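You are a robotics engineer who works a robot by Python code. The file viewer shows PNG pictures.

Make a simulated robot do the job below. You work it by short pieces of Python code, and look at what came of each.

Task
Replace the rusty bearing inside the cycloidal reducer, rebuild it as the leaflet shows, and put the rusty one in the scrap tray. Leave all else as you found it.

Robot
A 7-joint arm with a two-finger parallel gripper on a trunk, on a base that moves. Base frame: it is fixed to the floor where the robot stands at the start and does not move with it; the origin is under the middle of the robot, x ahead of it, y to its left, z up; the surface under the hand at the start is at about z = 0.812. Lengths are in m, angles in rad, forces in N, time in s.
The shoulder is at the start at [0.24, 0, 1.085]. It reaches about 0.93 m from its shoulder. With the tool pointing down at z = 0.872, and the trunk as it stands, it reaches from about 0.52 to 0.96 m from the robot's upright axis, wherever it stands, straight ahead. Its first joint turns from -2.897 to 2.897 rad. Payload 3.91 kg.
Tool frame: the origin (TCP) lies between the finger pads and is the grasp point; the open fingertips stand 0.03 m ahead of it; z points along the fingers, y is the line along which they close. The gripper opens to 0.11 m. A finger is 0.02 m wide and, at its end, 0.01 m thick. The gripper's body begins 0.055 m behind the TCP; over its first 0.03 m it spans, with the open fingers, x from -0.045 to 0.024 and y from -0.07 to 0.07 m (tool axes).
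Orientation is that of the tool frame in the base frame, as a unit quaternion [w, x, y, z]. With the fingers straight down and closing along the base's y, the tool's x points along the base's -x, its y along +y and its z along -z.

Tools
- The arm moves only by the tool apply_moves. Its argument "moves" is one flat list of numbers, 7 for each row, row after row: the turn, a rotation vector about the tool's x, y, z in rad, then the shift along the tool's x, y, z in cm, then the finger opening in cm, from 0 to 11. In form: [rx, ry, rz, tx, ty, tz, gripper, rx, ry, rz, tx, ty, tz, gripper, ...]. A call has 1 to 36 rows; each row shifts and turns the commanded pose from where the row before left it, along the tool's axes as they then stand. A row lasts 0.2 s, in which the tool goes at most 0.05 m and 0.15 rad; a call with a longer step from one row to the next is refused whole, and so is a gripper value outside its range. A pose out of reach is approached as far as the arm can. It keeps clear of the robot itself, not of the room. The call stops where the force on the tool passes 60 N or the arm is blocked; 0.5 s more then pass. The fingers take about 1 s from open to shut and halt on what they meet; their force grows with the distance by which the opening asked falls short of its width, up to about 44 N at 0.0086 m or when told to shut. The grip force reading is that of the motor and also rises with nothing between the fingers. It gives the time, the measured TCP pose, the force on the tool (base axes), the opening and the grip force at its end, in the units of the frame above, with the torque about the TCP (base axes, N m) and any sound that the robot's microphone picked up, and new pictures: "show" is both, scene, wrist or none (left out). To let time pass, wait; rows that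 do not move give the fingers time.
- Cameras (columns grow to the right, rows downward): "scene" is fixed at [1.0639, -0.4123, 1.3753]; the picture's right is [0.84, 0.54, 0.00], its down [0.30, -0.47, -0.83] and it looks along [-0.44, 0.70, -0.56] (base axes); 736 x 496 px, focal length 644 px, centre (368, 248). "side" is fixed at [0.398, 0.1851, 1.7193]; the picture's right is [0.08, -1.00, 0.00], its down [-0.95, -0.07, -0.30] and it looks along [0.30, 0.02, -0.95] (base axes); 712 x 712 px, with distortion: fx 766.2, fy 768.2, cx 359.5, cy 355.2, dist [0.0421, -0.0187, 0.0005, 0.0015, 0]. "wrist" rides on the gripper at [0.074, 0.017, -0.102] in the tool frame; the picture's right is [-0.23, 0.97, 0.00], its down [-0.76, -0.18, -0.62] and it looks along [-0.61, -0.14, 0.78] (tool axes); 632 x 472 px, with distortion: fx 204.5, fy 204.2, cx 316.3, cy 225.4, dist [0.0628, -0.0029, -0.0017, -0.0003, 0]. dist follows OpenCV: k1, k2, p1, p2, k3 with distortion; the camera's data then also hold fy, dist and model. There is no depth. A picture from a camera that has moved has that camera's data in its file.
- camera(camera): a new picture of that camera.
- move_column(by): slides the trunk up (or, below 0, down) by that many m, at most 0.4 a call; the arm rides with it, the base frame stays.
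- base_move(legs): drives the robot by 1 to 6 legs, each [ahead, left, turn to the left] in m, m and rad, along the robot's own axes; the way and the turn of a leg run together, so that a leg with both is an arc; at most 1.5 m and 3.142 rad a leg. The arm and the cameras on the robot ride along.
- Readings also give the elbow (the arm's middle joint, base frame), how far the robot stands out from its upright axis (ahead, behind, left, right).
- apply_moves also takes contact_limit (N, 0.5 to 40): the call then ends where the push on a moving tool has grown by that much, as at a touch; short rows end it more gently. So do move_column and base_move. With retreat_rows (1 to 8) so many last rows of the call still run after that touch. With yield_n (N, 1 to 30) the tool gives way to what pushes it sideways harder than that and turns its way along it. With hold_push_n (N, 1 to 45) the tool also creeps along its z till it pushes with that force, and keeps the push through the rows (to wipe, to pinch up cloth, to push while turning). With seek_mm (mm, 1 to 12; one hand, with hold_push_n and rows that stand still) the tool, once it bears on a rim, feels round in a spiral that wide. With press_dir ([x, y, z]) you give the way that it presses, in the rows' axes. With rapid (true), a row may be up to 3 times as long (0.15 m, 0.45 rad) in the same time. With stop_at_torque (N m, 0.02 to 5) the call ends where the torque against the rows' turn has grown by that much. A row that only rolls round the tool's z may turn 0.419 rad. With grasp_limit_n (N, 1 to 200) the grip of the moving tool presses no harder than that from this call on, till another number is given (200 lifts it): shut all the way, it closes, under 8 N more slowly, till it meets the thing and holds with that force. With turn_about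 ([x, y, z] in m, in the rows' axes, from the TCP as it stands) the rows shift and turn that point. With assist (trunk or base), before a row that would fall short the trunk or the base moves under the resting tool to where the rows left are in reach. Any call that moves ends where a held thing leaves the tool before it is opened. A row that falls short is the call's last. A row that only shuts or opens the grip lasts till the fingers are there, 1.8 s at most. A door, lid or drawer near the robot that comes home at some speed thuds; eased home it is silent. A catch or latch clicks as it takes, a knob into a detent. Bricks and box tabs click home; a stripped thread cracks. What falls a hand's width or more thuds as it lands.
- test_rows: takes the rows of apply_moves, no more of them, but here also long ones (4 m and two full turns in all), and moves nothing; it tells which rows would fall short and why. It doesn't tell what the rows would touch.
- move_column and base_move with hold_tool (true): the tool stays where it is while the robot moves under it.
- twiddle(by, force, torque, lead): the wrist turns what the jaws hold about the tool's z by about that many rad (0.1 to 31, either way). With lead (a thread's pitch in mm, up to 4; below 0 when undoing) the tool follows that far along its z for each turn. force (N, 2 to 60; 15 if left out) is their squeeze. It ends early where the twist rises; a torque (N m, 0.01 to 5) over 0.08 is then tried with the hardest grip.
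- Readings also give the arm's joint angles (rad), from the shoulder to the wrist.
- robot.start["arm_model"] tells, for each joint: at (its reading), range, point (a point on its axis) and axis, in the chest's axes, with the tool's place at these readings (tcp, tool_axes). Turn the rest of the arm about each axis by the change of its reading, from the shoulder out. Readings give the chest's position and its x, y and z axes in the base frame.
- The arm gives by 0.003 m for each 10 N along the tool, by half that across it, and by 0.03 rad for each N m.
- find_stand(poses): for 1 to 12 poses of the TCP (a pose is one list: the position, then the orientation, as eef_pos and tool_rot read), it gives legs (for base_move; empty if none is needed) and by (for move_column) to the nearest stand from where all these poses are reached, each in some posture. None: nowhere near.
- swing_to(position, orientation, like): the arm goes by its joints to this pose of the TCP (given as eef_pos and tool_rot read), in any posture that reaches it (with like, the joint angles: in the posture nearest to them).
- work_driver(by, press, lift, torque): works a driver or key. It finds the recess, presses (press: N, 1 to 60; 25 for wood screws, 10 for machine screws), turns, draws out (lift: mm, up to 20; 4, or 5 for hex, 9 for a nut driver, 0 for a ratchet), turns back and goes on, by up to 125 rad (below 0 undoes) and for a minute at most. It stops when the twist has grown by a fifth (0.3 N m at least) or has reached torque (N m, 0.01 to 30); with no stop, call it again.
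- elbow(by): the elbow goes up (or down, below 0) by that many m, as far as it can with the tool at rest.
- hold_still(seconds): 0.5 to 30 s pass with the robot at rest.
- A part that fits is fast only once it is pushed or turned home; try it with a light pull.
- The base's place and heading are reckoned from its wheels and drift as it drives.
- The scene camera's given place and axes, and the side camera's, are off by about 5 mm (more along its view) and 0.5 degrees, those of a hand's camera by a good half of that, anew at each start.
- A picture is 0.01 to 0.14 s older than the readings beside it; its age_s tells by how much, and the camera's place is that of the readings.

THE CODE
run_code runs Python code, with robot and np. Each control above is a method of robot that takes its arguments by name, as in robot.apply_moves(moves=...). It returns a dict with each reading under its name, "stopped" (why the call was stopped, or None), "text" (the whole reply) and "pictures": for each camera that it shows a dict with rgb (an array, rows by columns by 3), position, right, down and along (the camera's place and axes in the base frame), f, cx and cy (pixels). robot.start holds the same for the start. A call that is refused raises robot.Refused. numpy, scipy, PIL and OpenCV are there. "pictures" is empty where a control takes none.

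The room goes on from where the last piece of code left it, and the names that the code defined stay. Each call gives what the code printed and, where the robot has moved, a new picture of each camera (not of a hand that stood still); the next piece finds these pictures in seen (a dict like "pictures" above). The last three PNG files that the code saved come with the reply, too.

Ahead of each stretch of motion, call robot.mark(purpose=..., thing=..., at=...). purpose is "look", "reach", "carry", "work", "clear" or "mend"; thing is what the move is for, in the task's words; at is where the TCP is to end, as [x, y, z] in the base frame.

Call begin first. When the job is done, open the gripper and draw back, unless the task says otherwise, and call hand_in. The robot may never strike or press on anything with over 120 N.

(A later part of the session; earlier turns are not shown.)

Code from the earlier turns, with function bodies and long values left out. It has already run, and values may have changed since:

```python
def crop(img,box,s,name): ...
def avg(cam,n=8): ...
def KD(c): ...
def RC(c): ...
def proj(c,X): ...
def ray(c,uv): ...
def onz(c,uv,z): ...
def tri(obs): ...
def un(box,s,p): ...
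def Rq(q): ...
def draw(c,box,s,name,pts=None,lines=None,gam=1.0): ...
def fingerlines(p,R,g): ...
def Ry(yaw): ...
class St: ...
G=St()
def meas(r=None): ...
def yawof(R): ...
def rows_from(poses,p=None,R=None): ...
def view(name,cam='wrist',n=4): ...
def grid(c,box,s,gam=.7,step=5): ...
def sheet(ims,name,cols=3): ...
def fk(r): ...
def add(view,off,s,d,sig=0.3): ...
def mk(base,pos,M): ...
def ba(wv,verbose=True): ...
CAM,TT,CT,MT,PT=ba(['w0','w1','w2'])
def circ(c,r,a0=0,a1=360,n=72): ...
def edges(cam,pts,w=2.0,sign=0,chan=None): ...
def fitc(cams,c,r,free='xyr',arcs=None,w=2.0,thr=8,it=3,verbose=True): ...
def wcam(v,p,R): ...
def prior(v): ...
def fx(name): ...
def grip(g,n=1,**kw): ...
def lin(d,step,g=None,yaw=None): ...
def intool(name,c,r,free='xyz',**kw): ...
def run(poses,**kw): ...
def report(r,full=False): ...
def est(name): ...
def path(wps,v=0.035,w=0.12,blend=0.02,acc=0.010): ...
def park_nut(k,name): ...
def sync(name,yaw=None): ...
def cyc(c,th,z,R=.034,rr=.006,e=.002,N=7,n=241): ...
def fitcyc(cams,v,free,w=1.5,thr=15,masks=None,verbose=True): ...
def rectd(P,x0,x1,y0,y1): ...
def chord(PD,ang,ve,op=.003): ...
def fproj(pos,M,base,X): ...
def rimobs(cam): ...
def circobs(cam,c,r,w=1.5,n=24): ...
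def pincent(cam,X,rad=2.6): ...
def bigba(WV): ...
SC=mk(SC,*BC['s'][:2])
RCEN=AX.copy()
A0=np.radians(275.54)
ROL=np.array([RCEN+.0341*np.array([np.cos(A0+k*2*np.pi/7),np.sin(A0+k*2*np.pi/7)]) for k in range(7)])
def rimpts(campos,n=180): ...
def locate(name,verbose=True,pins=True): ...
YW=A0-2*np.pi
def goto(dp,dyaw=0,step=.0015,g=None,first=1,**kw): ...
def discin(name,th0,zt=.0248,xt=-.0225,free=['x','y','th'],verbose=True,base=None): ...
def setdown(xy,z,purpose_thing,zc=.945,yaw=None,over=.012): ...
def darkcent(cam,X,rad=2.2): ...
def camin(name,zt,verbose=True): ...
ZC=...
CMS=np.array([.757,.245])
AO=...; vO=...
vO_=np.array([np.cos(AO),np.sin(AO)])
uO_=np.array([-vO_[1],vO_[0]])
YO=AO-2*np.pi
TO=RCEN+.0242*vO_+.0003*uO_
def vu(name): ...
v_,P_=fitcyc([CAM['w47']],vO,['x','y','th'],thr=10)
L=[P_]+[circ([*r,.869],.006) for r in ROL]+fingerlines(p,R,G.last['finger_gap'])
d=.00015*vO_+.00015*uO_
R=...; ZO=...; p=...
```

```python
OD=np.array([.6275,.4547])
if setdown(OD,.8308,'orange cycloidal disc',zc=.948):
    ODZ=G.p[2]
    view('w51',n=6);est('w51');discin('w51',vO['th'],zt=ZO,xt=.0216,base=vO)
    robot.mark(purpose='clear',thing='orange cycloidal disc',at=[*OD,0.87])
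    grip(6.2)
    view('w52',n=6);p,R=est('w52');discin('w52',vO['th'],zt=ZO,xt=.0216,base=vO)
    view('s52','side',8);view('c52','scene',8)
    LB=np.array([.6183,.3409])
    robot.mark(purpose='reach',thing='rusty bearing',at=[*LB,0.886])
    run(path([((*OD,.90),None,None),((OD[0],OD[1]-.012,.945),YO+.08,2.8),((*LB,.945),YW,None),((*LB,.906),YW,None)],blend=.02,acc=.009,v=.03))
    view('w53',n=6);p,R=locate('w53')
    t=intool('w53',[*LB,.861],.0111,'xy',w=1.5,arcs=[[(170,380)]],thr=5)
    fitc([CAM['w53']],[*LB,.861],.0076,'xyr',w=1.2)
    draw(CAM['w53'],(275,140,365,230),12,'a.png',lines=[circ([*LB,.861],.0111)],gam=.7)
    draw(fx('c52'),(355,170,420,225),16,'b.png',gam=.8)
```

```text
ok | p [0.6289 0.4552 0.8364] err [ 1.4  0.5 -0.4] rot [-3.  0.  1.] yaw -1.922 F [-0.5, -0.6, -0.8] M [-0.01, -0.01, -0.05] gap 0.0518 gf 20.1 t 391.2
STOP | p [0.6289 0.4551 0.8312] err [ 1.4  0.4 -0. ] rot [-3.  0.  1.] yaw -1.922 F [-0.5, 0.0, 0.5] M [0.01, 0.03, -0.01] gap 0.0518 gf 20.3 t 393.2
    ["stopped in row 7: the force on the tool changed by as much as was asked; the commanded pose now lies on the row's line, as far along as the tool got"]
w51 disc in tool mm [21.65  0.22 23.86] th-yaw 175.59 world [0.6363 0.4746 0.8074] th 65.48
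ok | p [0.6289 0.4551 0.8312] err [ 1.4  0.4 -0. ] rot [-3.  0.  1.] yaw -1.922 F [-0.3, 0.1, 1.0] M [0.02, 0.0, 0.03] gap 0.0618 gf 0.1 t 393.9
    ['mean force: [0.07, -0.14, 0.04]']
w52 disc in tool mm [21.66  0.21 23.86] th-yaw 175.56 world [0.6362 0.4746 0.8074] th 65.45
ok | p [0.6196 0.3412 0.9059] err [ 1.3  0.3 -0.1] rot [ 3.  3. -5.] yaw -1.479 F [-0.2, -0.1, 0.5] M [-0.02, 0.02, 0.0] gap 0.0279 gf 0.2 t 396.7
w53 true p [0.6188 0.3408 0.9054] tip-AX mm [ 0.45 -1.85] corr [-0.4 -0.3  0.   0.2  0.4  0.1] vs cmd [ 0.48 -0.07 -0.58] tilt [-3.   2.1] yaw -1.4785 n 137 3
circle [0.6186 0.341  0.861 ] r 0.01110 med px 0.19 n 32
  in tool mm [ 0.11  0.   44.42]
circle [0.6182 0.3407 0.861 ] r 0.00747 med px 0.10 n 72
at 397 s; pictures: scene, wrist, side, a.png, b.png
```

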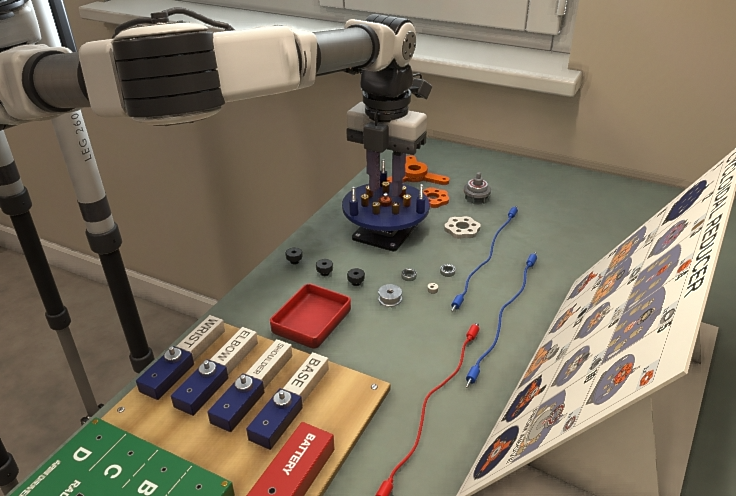

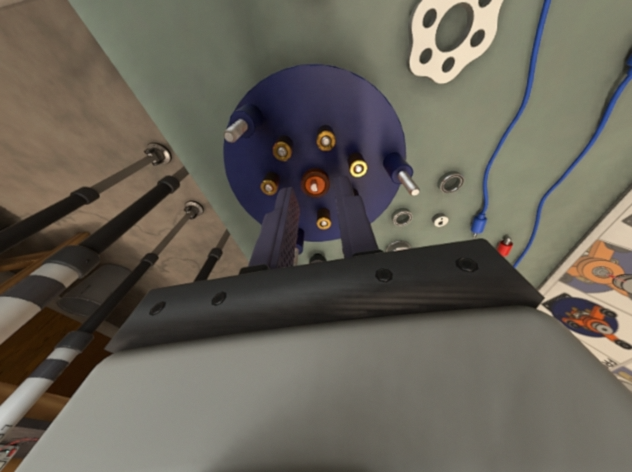

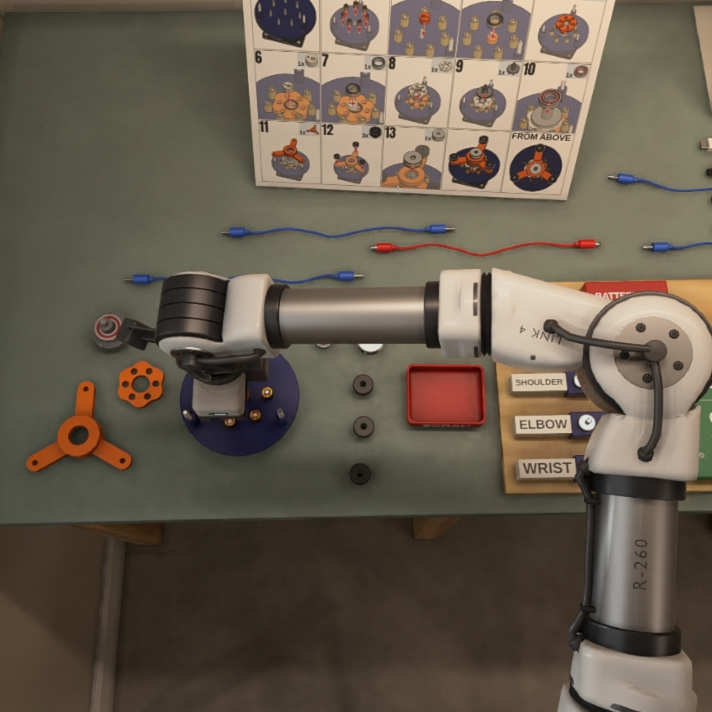

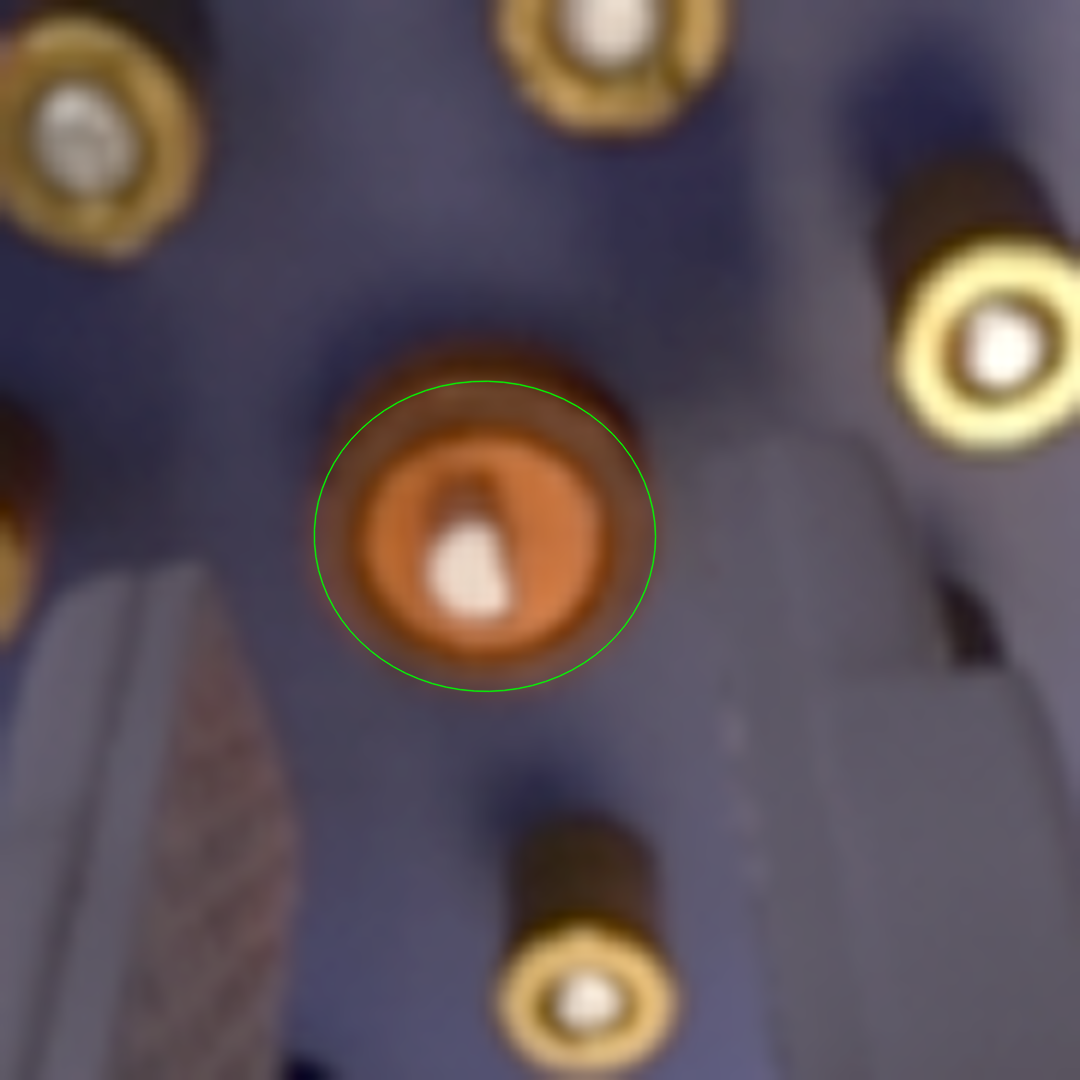

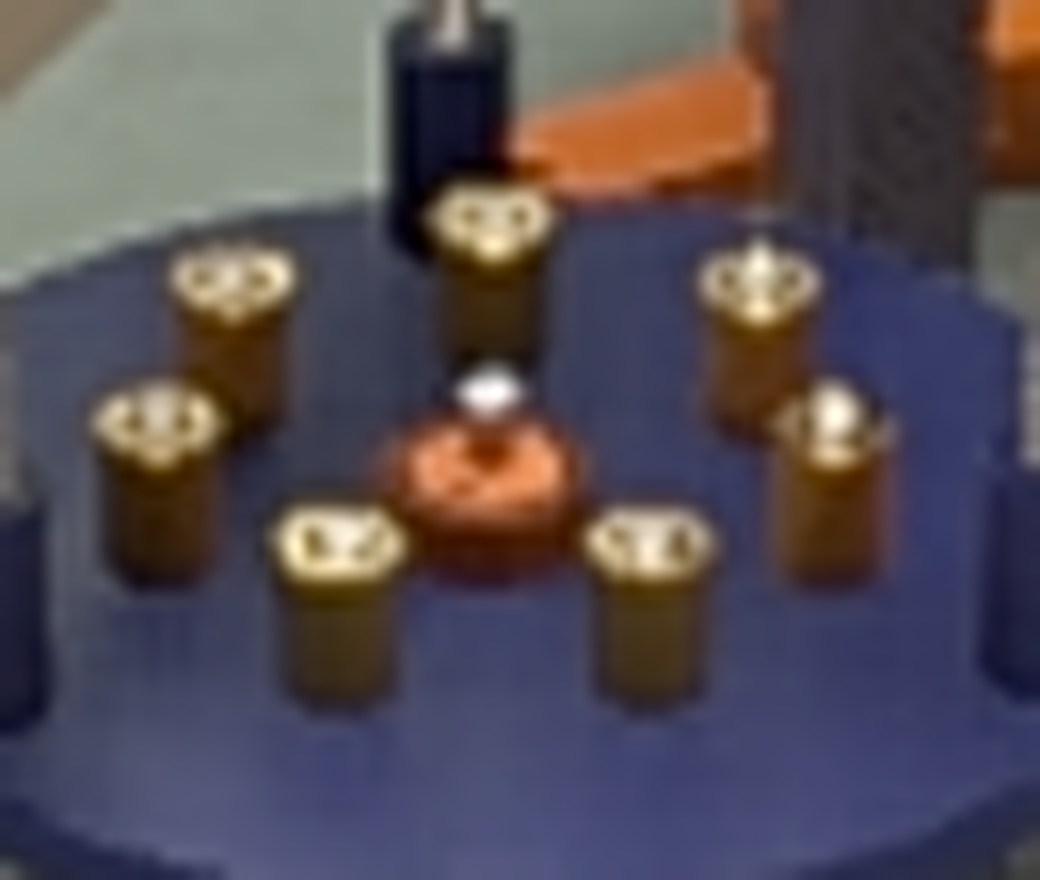

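```python
goto([-.0004,-.0002,-.0196],step=.0025,contact_limit=3)
view('w54',n=6);p,R=locate('w54')
t=intool('w54',[*LB,.861],.0075,'xy',w=1.2)
if not G.last['stopped'] and abs(t[1])<.0005:
    robot.mark(purpose='work',thing='rusty bearing',at=[*LB,0.908])
    grip(0,grasp_limit_n=18)
    view('w55',n=6);p,R=locate('w55');intool('w55',[*LB,.861],.0075,'xy',w=1.2)
    goto([0,0,.022],step=.002,contact_limit=20)
    view('w56',n=6);p,R=locate('w56');view('c56','scene')
    sheet([draw(CAM[n],(280,150,360,230),10,None,gam=.7) for n in ['w55','w56']],'a.png',2)
    draw(fx('c56'),(350,160,425,225),14,'b.png',gam=.8)
TC=np.array([onz(SC,uv,.815) for uv in [(407,365),(484,366),(485,424),(408,424)]]);print(TC,TC.mean(0))
```

```text
ok | p [0.6197 0.3406 0.8873] err [ 1.8 -0.1  0.9] rot [ 1.  1. -5.] yaw -1.479 F [-0.1, 0.0, -0.1] M [0.01, 0.02, 0.03] gap 0.0279 gf 0.2 t 398.6
w54 true p [0.6185 0.3407 0.8873] tip-AX mm [ 0.22 -2.04] corr [ 0.   0.   0.3 -0.3  0.8  0.3] vs cmd [ 0.59 -0.02  0.92] tilt [-1.5  1. ] yaw -1.4781 n 132 2
circle [0.6182 0.3408 0.861 ] r 0.00750 med px 0.10 n 65
  in tool mm [ 0.15 -0.27 26.32]
ok | p [0.6197 0.3406 0.8873] err [ 1.8 -0.1  0.9] rot [ 1.  1. -5.] yaw -1.479 F [0.9, -0.2, 0.0] M [-0.03, 0.03, 0.0] gap 0.0215 gf 16.4 t 399.6
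    ['mean force: [0.13, -0.07, 0.19]']
w55 true p [0.6185 0.3407 0.8862] tip-AX mm [ 0.24 -2.06] corr [ 0.  -0.  -0.8 -0.4  0.9  0.3] vs cmd [ 0.61 -0.04 -0.17] tilt [-1.6  1. ] yaw -1.4781 n 133 2
circle [0.6182 0.3408 0.861 ] r 0.00750 med px 0.10 n 65
  in tool mm [ 0.11 -0.3  25.23]
ok | p [0.6194 0.3396 0.909 ] err [ 1.5 -1.1  0.6] rot [ 1.  1. -5.] yaw -1.479 F [0.3, -0.1, -0.3] M [0.0, -0.01, 0.03] gap 0.0215 gf 16.3 t 402.2
w56 true p [0.6185 0.3402 0.9078] tip-AX mm [ 0.21 -2.54] corr [-0.3  0.1 -1.1  0.1  0.5  0.1] vs cmd [ 0.57 -0.55 -0.58] tilt [-1.2  1.8] yaw -1.4784 n 136 3
[[0.6832 0.1468 0.815 ]
 [0.6894 0.0516 0.815 ]
 [0.6162 0.0485 0.815 ]
 [0.6088 0.1412 0.815 ]] [0.6494 0.097  0.815 ]
at 402 s; pictures: scene, wrist, side, a.png, b.png
```

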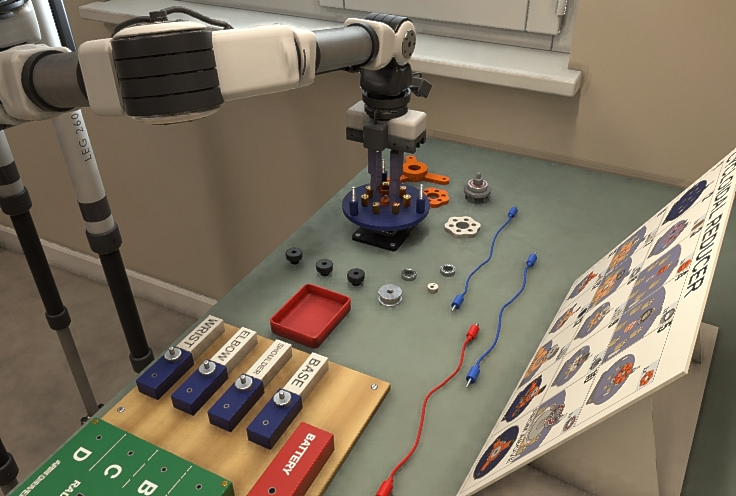

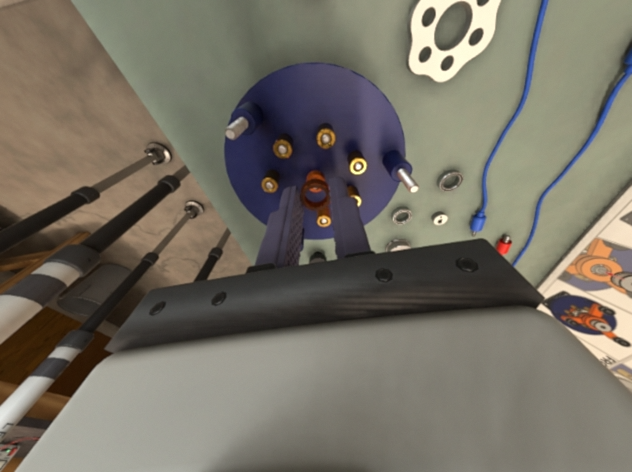

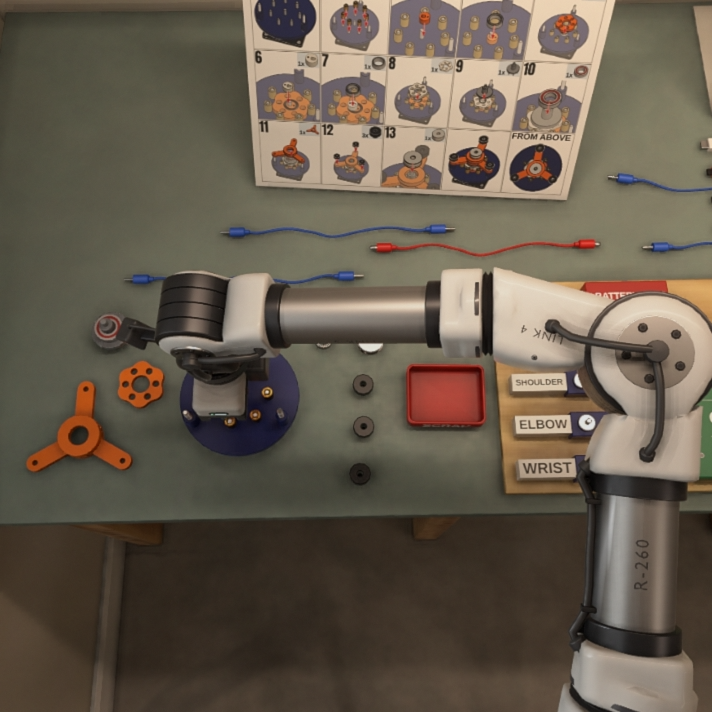

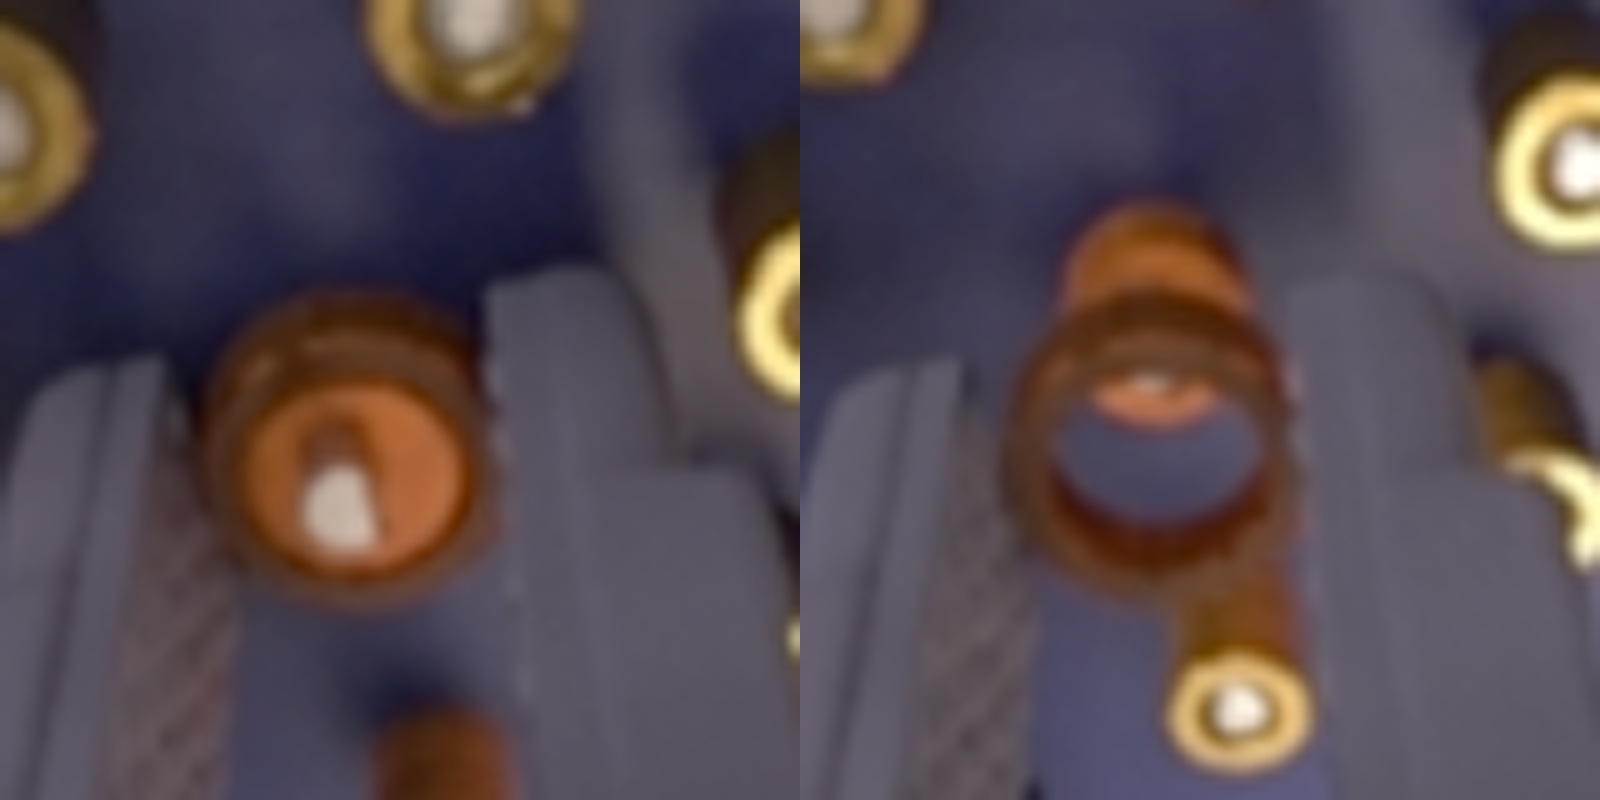

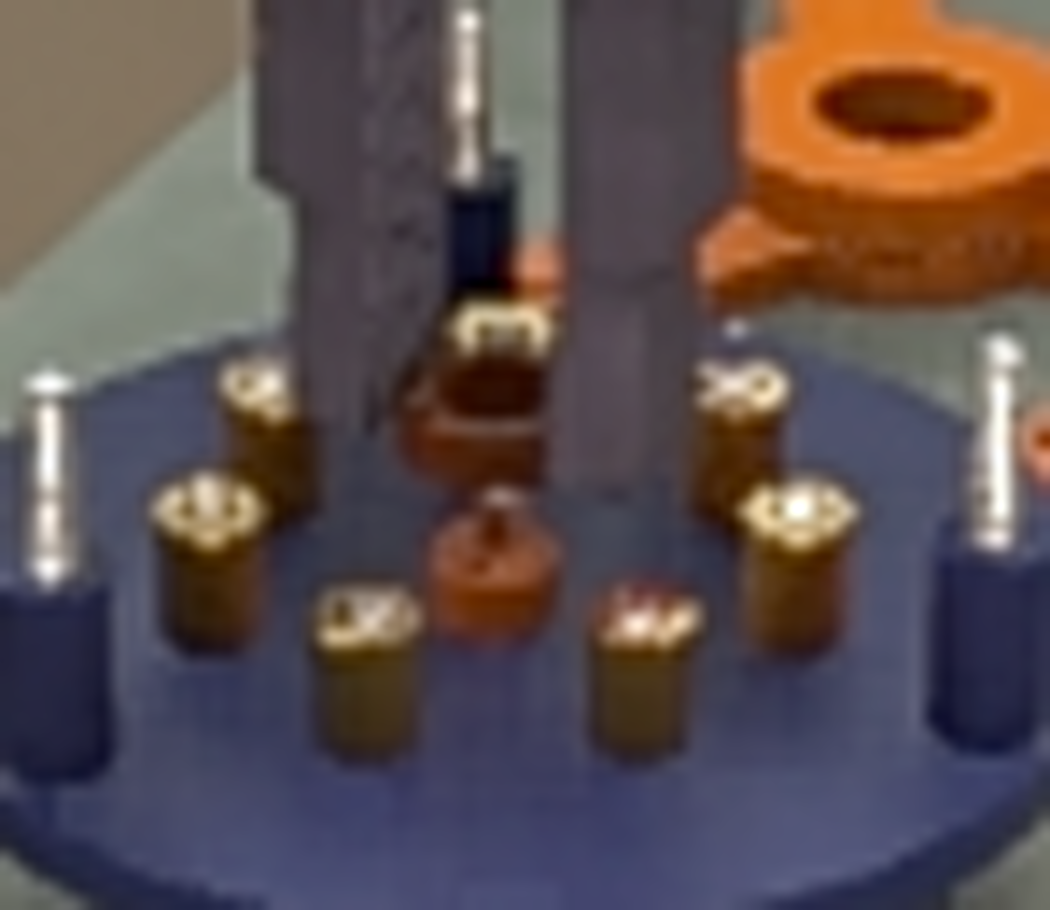

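```python
TR=np.array([.649,.100])
if setdown(TR,.8355,'rusty bearing',over=.013):
    robot.mark(purpose='clear',thing='rusty bearing',at=[*TR,0.87])
    grip(3.0)
    view('w57');view('s57','side',8);view('c57','scene',8)
    s57=fx('s57')
    cL,rL=fitc([s57],[*LB,.861],.0075,'xyr',arcs=[[(-60,120)]],w=1.2)
    cn,rn=fitc([s57],[.7559,.2941,.8067],.011,'xyr',w=1.2)
    fitc([s57],[.7114,.2544,.8067],.011,'xyr',w=1.2)
    NB=cn[:2].copy()
    robot.mark(purpose='reach',thing='new bearing',at=[*NB,0.832])
    run(path([((*TR,.885),None,None),((*NB,.885),None,None),((*NB,.845),None,None)],blend=.025,acc=.009,v=.03))
    view('w58',n=6);p,R=est('w58')
    t=intool('w58',[*NB,.8067],.0112,'xy',w=2);intool('w58',[*NB,.8067],.0112,'xyz',w=2)
    draw(CAM['w58'],(275,140,365,230),12,'a.png',lines=[circ([*NB,.8067],.0112)],gam=.7)
    draw(s57,(210,365,270,425),16,'b.png',gam=.8)
```

```text
ok | p [0.6487 0.1    0.8413] err [-0.3  0.  -0.2] rot [ 3.  3. -5.] yaw -1.479 F [-0.6, -0.3, 0.2] M [0.01, 0.07, 0.02] gap 0.0215 gf 16.2 t 405.9
STOP | p [0.6498 0.1006 0.837 ] err [ 0.8  0.6 -0. ] rot [ 1.  1. -5.] yaw -1.479 F [-0.1, 0.0, -0.1] M [0.02, 0.01, 0.01] gap 0.0215 gf 16.3 t 407.7
    ["stopped in row 7: the force on the tool changed by as much as was asked; the commanded pose now lies on the row's line, as far along as the tool got"]
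ok | p [0.6498 0.1006 0.837 ] err [ 0.8  0.6 -0. ] rot [ 1.  1. -5.] yaw -1.479 F [-0.2, 0.3, 0.6] M [0.02, -0.02, -0.02] gap 0.0294 gf 0.0 t 408.4
    ['mean force: [0.01, 0.06, -0.13]']
circle [0.6189 0.3403 0.861 ] r 0.00724 med px 0.09 n 33
circle [0.7558 0.2941 0.8067] r 0.01104 med px 0.22 n 60
circle [0.7123 0.2546 0.8067] r 0.01114 med px 0.11 n 66
ok | p [0.7572 0.2939 0.8441] err [ 1.4 -0.2 -0.9] rot [-0.  3. -5.] yaw -1.479 F [-0.1, -0.2, 0.8] M [-0.01, 0.02, -0.01] gap 0.0294 gf 0.0 t 411.5
circle [0.7562 0.2937 0.8067] r 0.01120 med px 0.10 n 68
  in tool mm [ 0.53 -0.15 37.61]
circle [0.7562 0.294  0.8073] r 0.01120 med px 0.10 n 70
  in tool mm [ 0.85 -0.08 37.01]
at 412 s; pictures: scene, wrist, side, a.png, b.png
```

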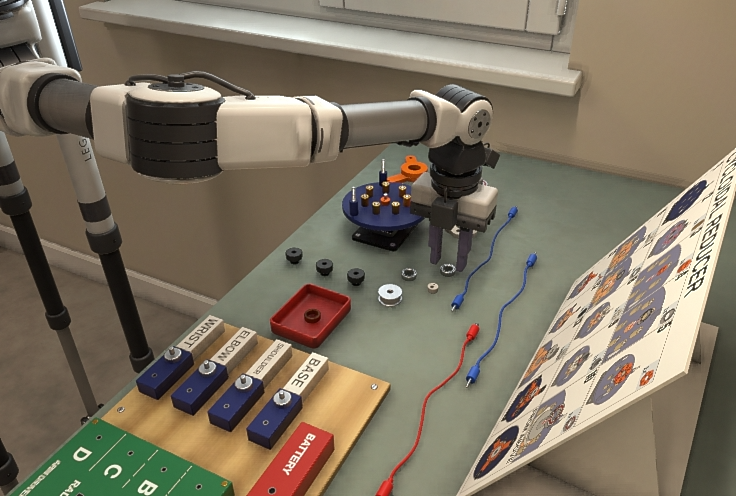

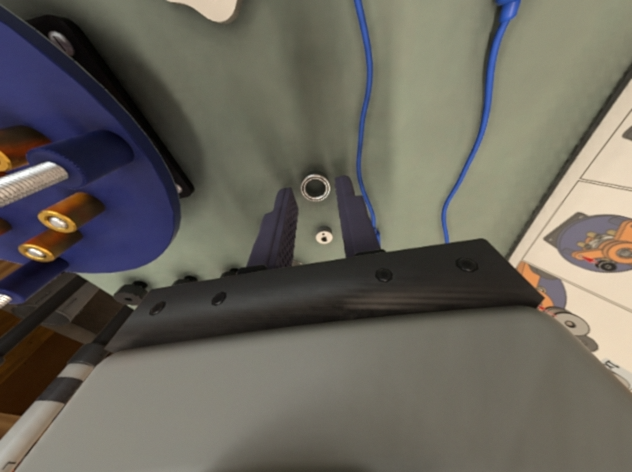

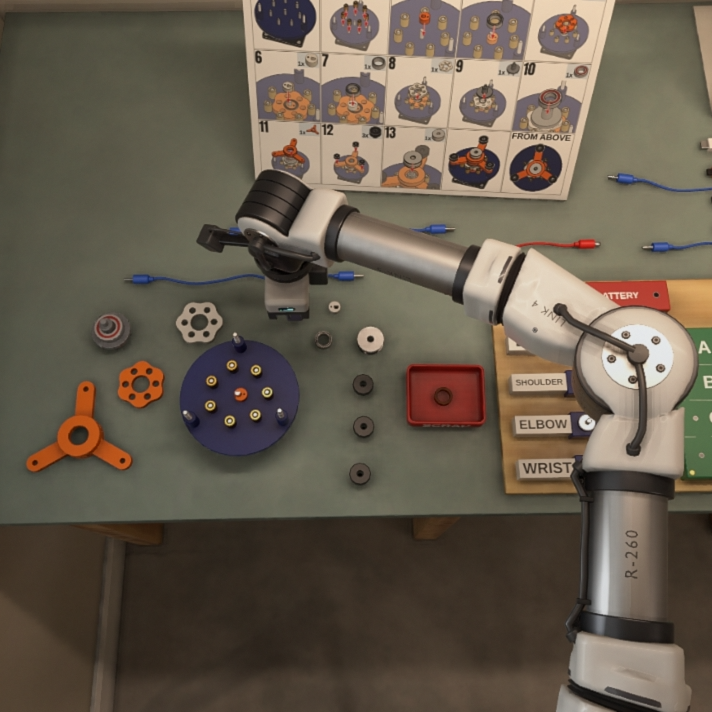

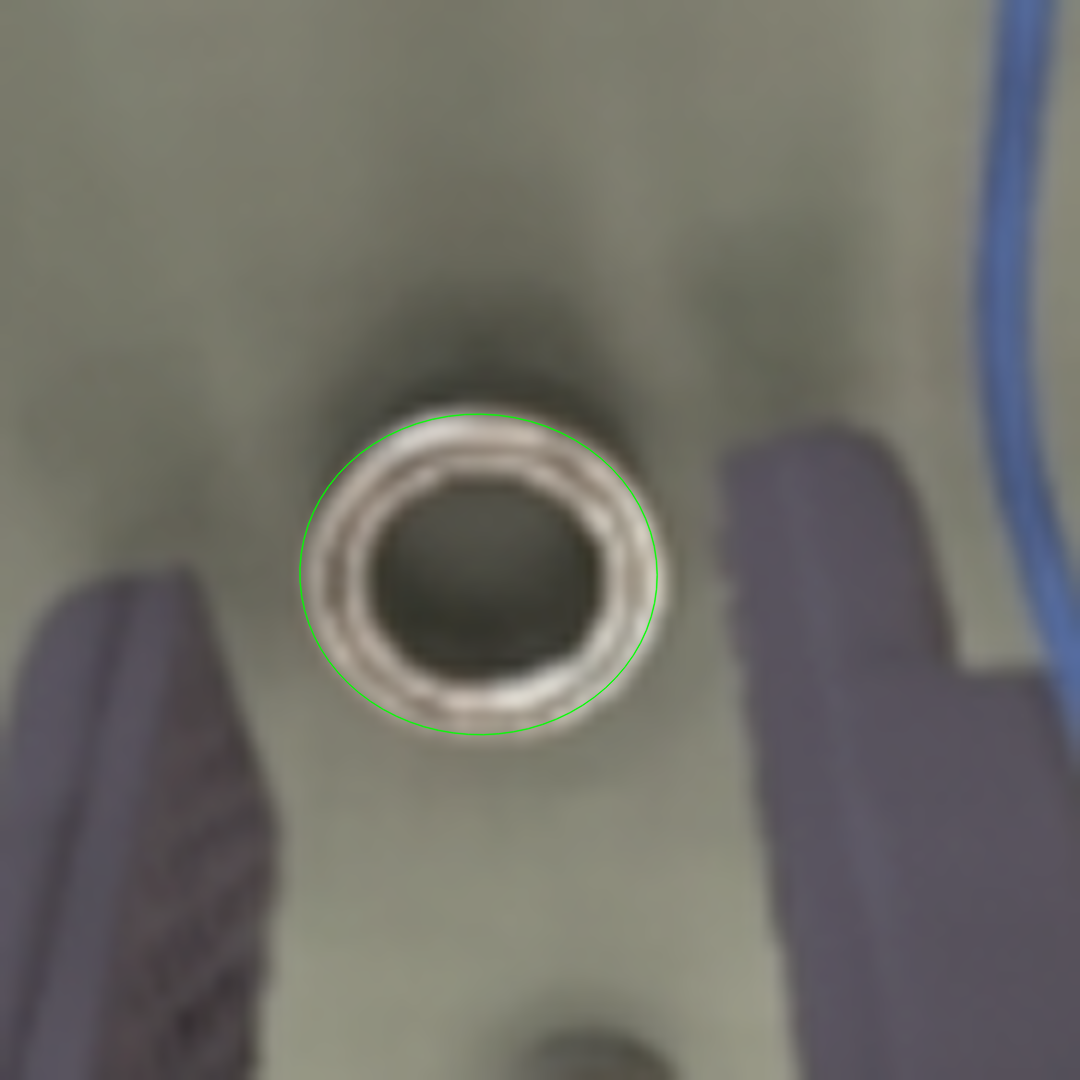

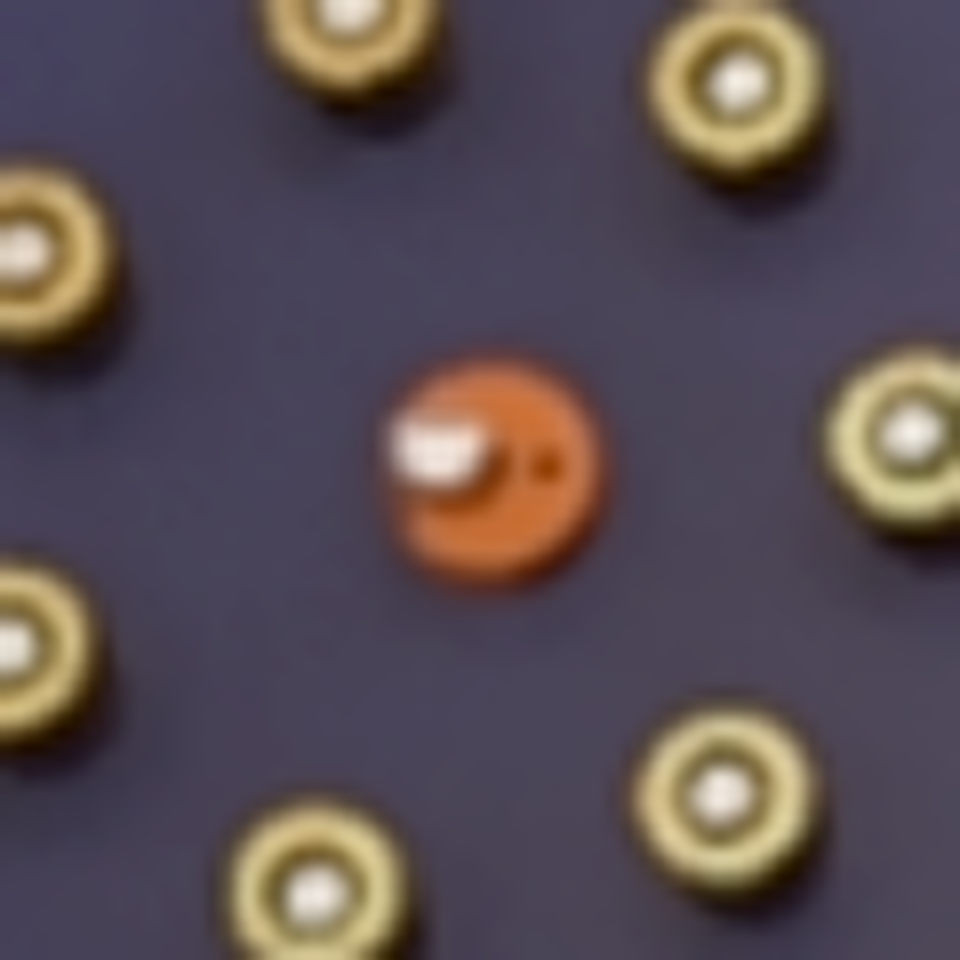

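```python
goto([-.0001,.0005,-.0124],step=.0025,contact_limit=3)
grip(0,grasp_limit_n=18)
view('w59',n=6);p,R=est('w59');ZN=p[2]-.8069;print(ZN)
def ringin(name,zt):
    p,R=TT[name]
    a=intool(name,p+R@[0,0,zt],.0112,'xy',w=1.5,verbose=False); b=intool(name,p+R@[0,0,zt],.0078,'xy',w=1.2,verbose=False); return (a+b)/2
ringin('w59',ZN)
robot.mark(purpose='carry',thing='new bearing',at=[*LB,0.886])
run(path([((*G.p[:2],.90),None,None),((.742,.298,.945),None,None),((*(LB-[.0004,0]),.945),None,None),((*(LB-[.0004,0]),.915),None,None)],blend=.02,acc=.009,v=.03))
view('w60',n=6);p,R=locate('w60');view('c60','scene',8)
tb=ringin('w60',ZN)
cL,rL=fitc([CAM['w60']],[*LB,.861],.0075,'xy',arcs=[[(20,170)]],w=1.2)
draw(CAM['w60'],(280,140,360,220),13,'a.png',lines=[circ(cL,.0075),circ(p+R@tb,.0112),circ(p+R@tb,.0078)],gam=.7)
draw(fx('c60'),(360,160,415,215),18,'b.png',lines=[circ(cL,.0075),circ(p+R@tb,.0112),circ(p+R@tb-[0,0,.008],.0112)],gam=.8)
```

```text
ok | p [0.7563 0.2945 0.8337] err [ 0.6 -0.1  1.1] rot [ 1.  1. -5.] yaw -1.479 F [0.1, -0.3, 0.3] M [0.0, -0.01, 0.0] gap 0.0294 gf 0.1 t 412.9
ok | p [0.7562 0.2945 0.8335] err [ 0.5 -0.1  0.9] rot [ 1.  1. -5.] yaw -1.479 F [-0.1, -0.1, -0.9] M [0.02, 0.0, -0.01] gap 0.0213 gf 15.3 t 414.1
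    ['mean force: [0.17, -0.07, 0.18]']
0.02540521824364317
  in tool mm [-0.55 -0.2  25.4 ]
  in tool mm [-0.48 -0.12 25.4 ]
ok | p [0.6184 0.341  0.9142] err [ 0.5  0.1 -0.8] rot [ 1.  1. -5.] yaw -1.479 F [-0.3, 0.0, 0.1] M [0.01, -0.02, 0.0] gap 0.0213 gf 15.9 t 417.1
w60 true p [0.6178 0.3407 0.9147] tip-AX mm [-0.44 -1.96] corr [ 0.1 -0.6 -0.2  0.5  0.4  0.5] vs cmd [-0.08 -0.2  -0.28] tilt [-1.2  2.9] yaw -1.4786 n 138 5
  in tool mm [-0.57 -0.15 25.4 ]
  in tool mm [-0.42 -0.07 25.4 ]
circle [0.6184 0.3404 0.861 ] r 0.00750 med px 0.08 n 25
at 417 s; pictures: scene, wrist, side, a.png, b.png
```

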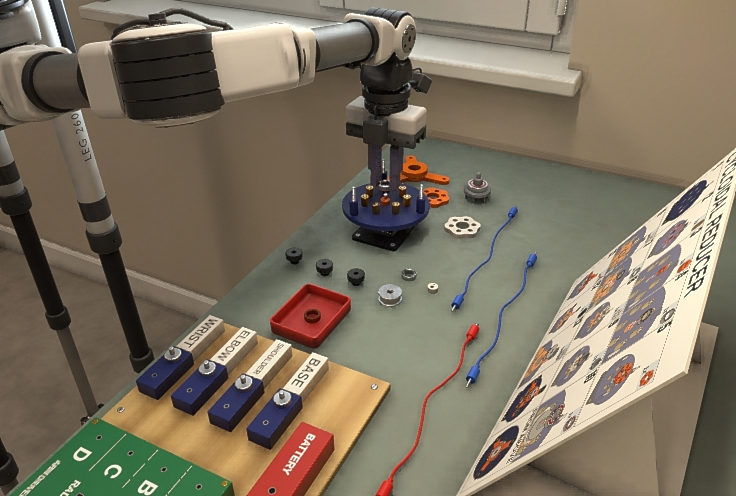

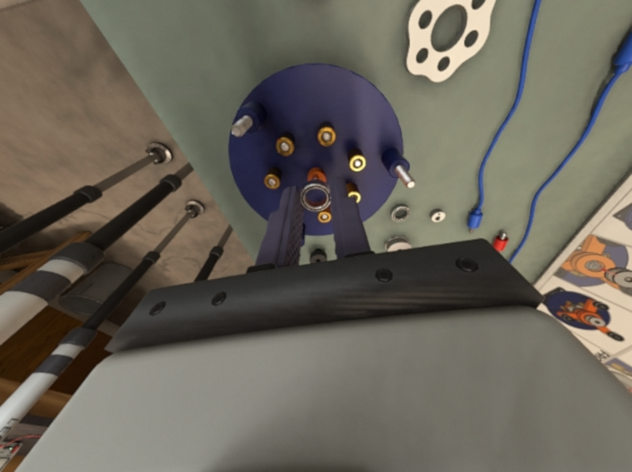

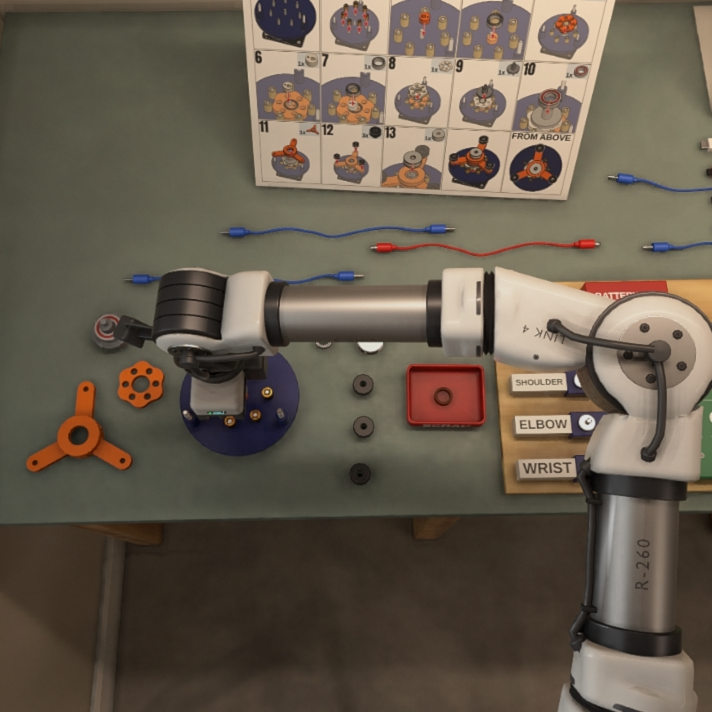

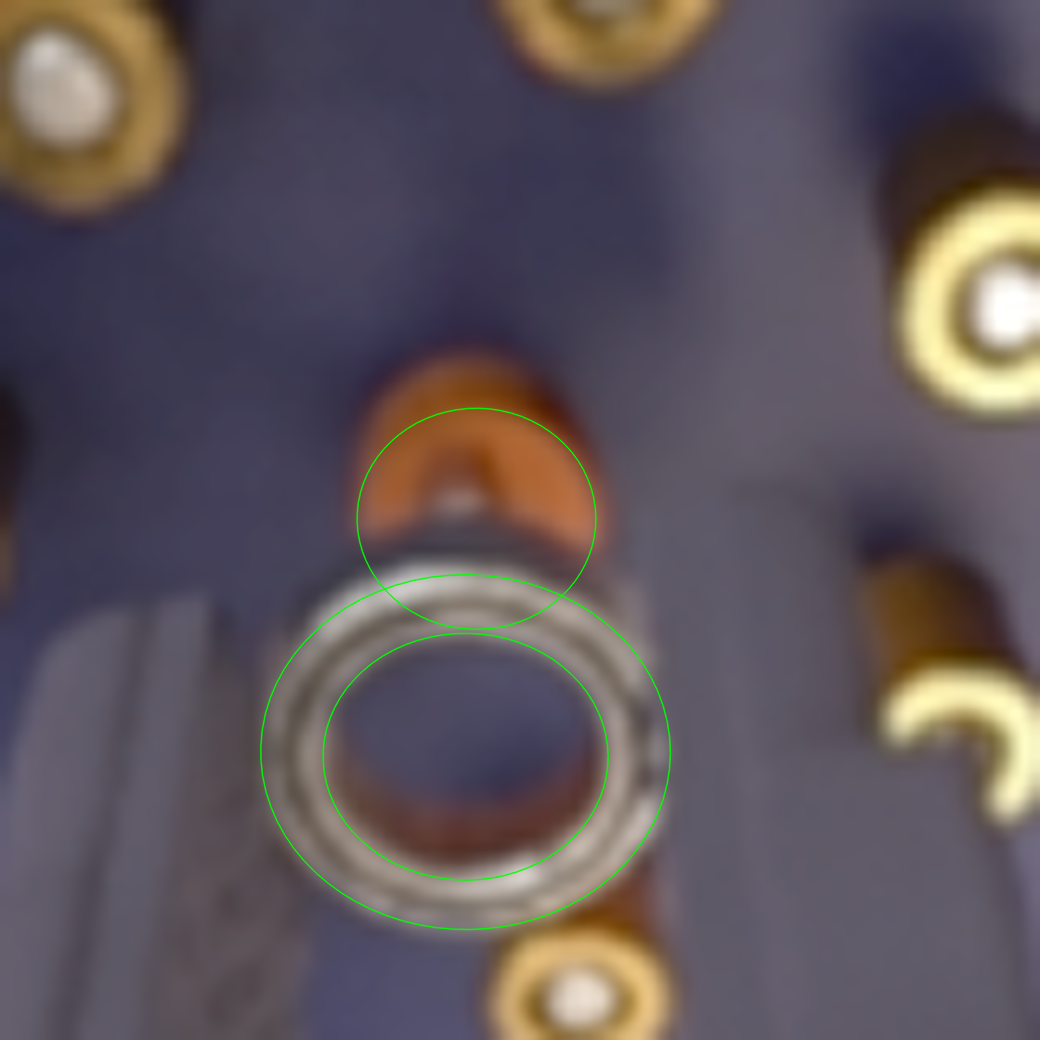

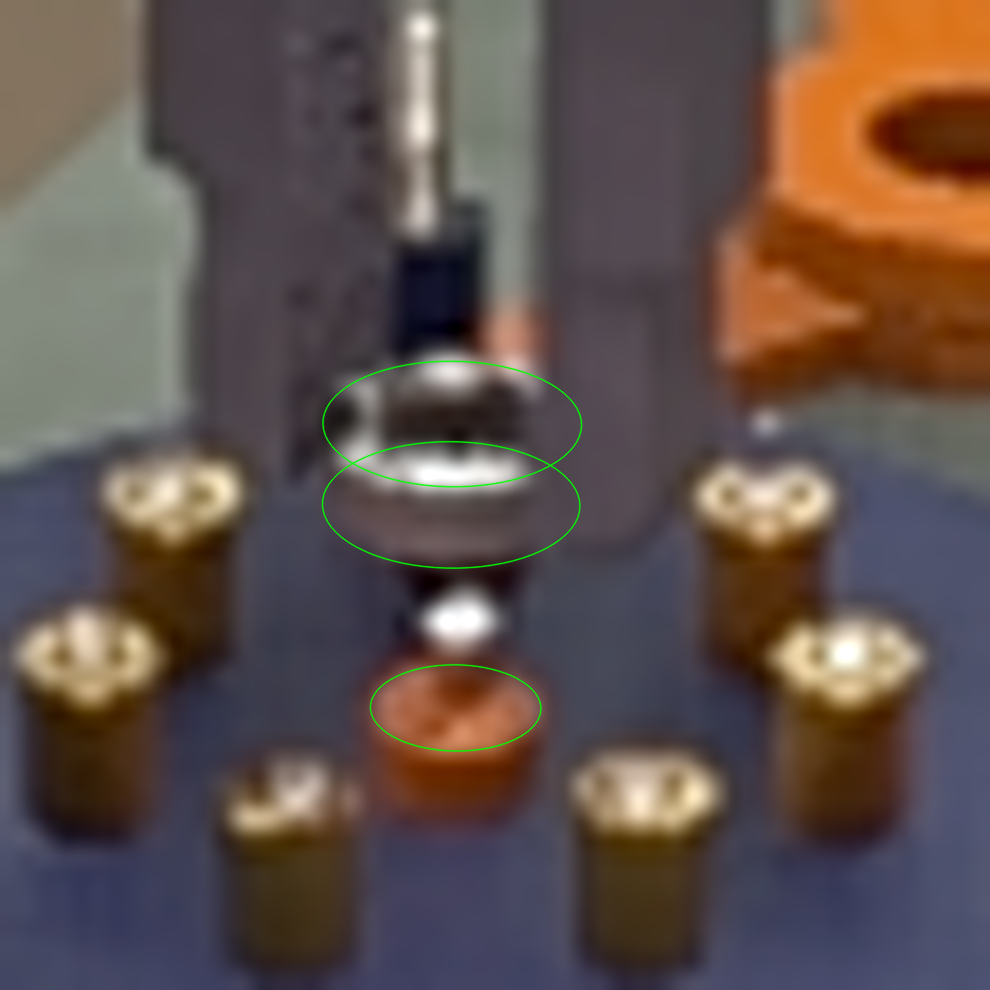

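```python
LB=np.array([.6186,.3405])
def part(name,t): 
    p,R=TT[name]; return p+R@t
tbb=tb+[0,0,.008]
e=LB-part('w60',tbb)[:2]; print(e*1000)
goto([*e,-.0187],step=.003,contact_limit=2.5)
view('w61',n=6);p,R=locate('w61')
e=LB-part('w61',tbb)[:2]; print('err',e*1000,'bottom',part('w61',tbb)[2])
if not G.last['stopped'] and np.linalg.norm(e)<.001:
    robot.mark(purpose='work',thing='new bearing',at=[*LB,0.8865])
    goto([*(e if np.linalg.norm(e)>.00025 else e*0),-.0125],step=.0009,contact_limit=4)
    view('w62',n=6);p,R=locate('w62');view('c62','scene');print('bottom',part('w62',tbb)); ringin('w62',ZN)
sheet([draw(CAM[n],(285,160,350,225),12,None,gam=.7) for n in ['w61','w62'] if n in CAM],'a.png',2)
```

```text
[0.8813 0.199 ]
ok | p [0.6187 0.34   0.8954] err [-0.1 -1.1 -0.9] rot [ 0.  0. -5.] yaw -1.479 F [0.0, 0.0, 0.2] M [0.02, 0.01, 0.0] gap 0.0213 gf 14.9 t 418.9
w61 true p [0.6191 0.3405 0.8955] tip-AX mm [ 0.82 -2.24] corr [ 0.4  0.5  0.1 -0.4  0.5  0.3] vs cmd [ 0.3  -0.62 -0.81] tilt [-1.   1.2] yaw -1.4783 n 135 2
err [-0.3824  0.4836] bottom 0.8620866609126882
STOP | p [0.6192 0.3418 0.8923] err [0.8 0.2 0. ] rot [ 3.  3. -5.] yaw -1.479 F [-0.7, 0.4, -0.2] M [-0.01, 0.0, -0.02] gap 0.0213 gf 15.5 t 420.8
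    ["stopped in row 7: the force on the tool changed by as much as was asked; the commanded pose now lies on the row's line, as far along as the tool got"]
w62 true p [0.6186 0.3415 0.8925] tip-AX mm [ 0.27 -1.23] corr [-0.2  0.2 -0.3 -0.1  0.2  0.2] vs cmd [ 0.17 -0.11  0.22] tilt [-2.2  1.7] yaw -1.4781 n 133 3
bottom [0.6184 0.341  0.8591]
  in tool mm [ 0.6  -0.17 25.41]
  in tool mm [-0.02 -0.08 25.41]
at 421 s; pictures: scene, wrist, side, a.png
```

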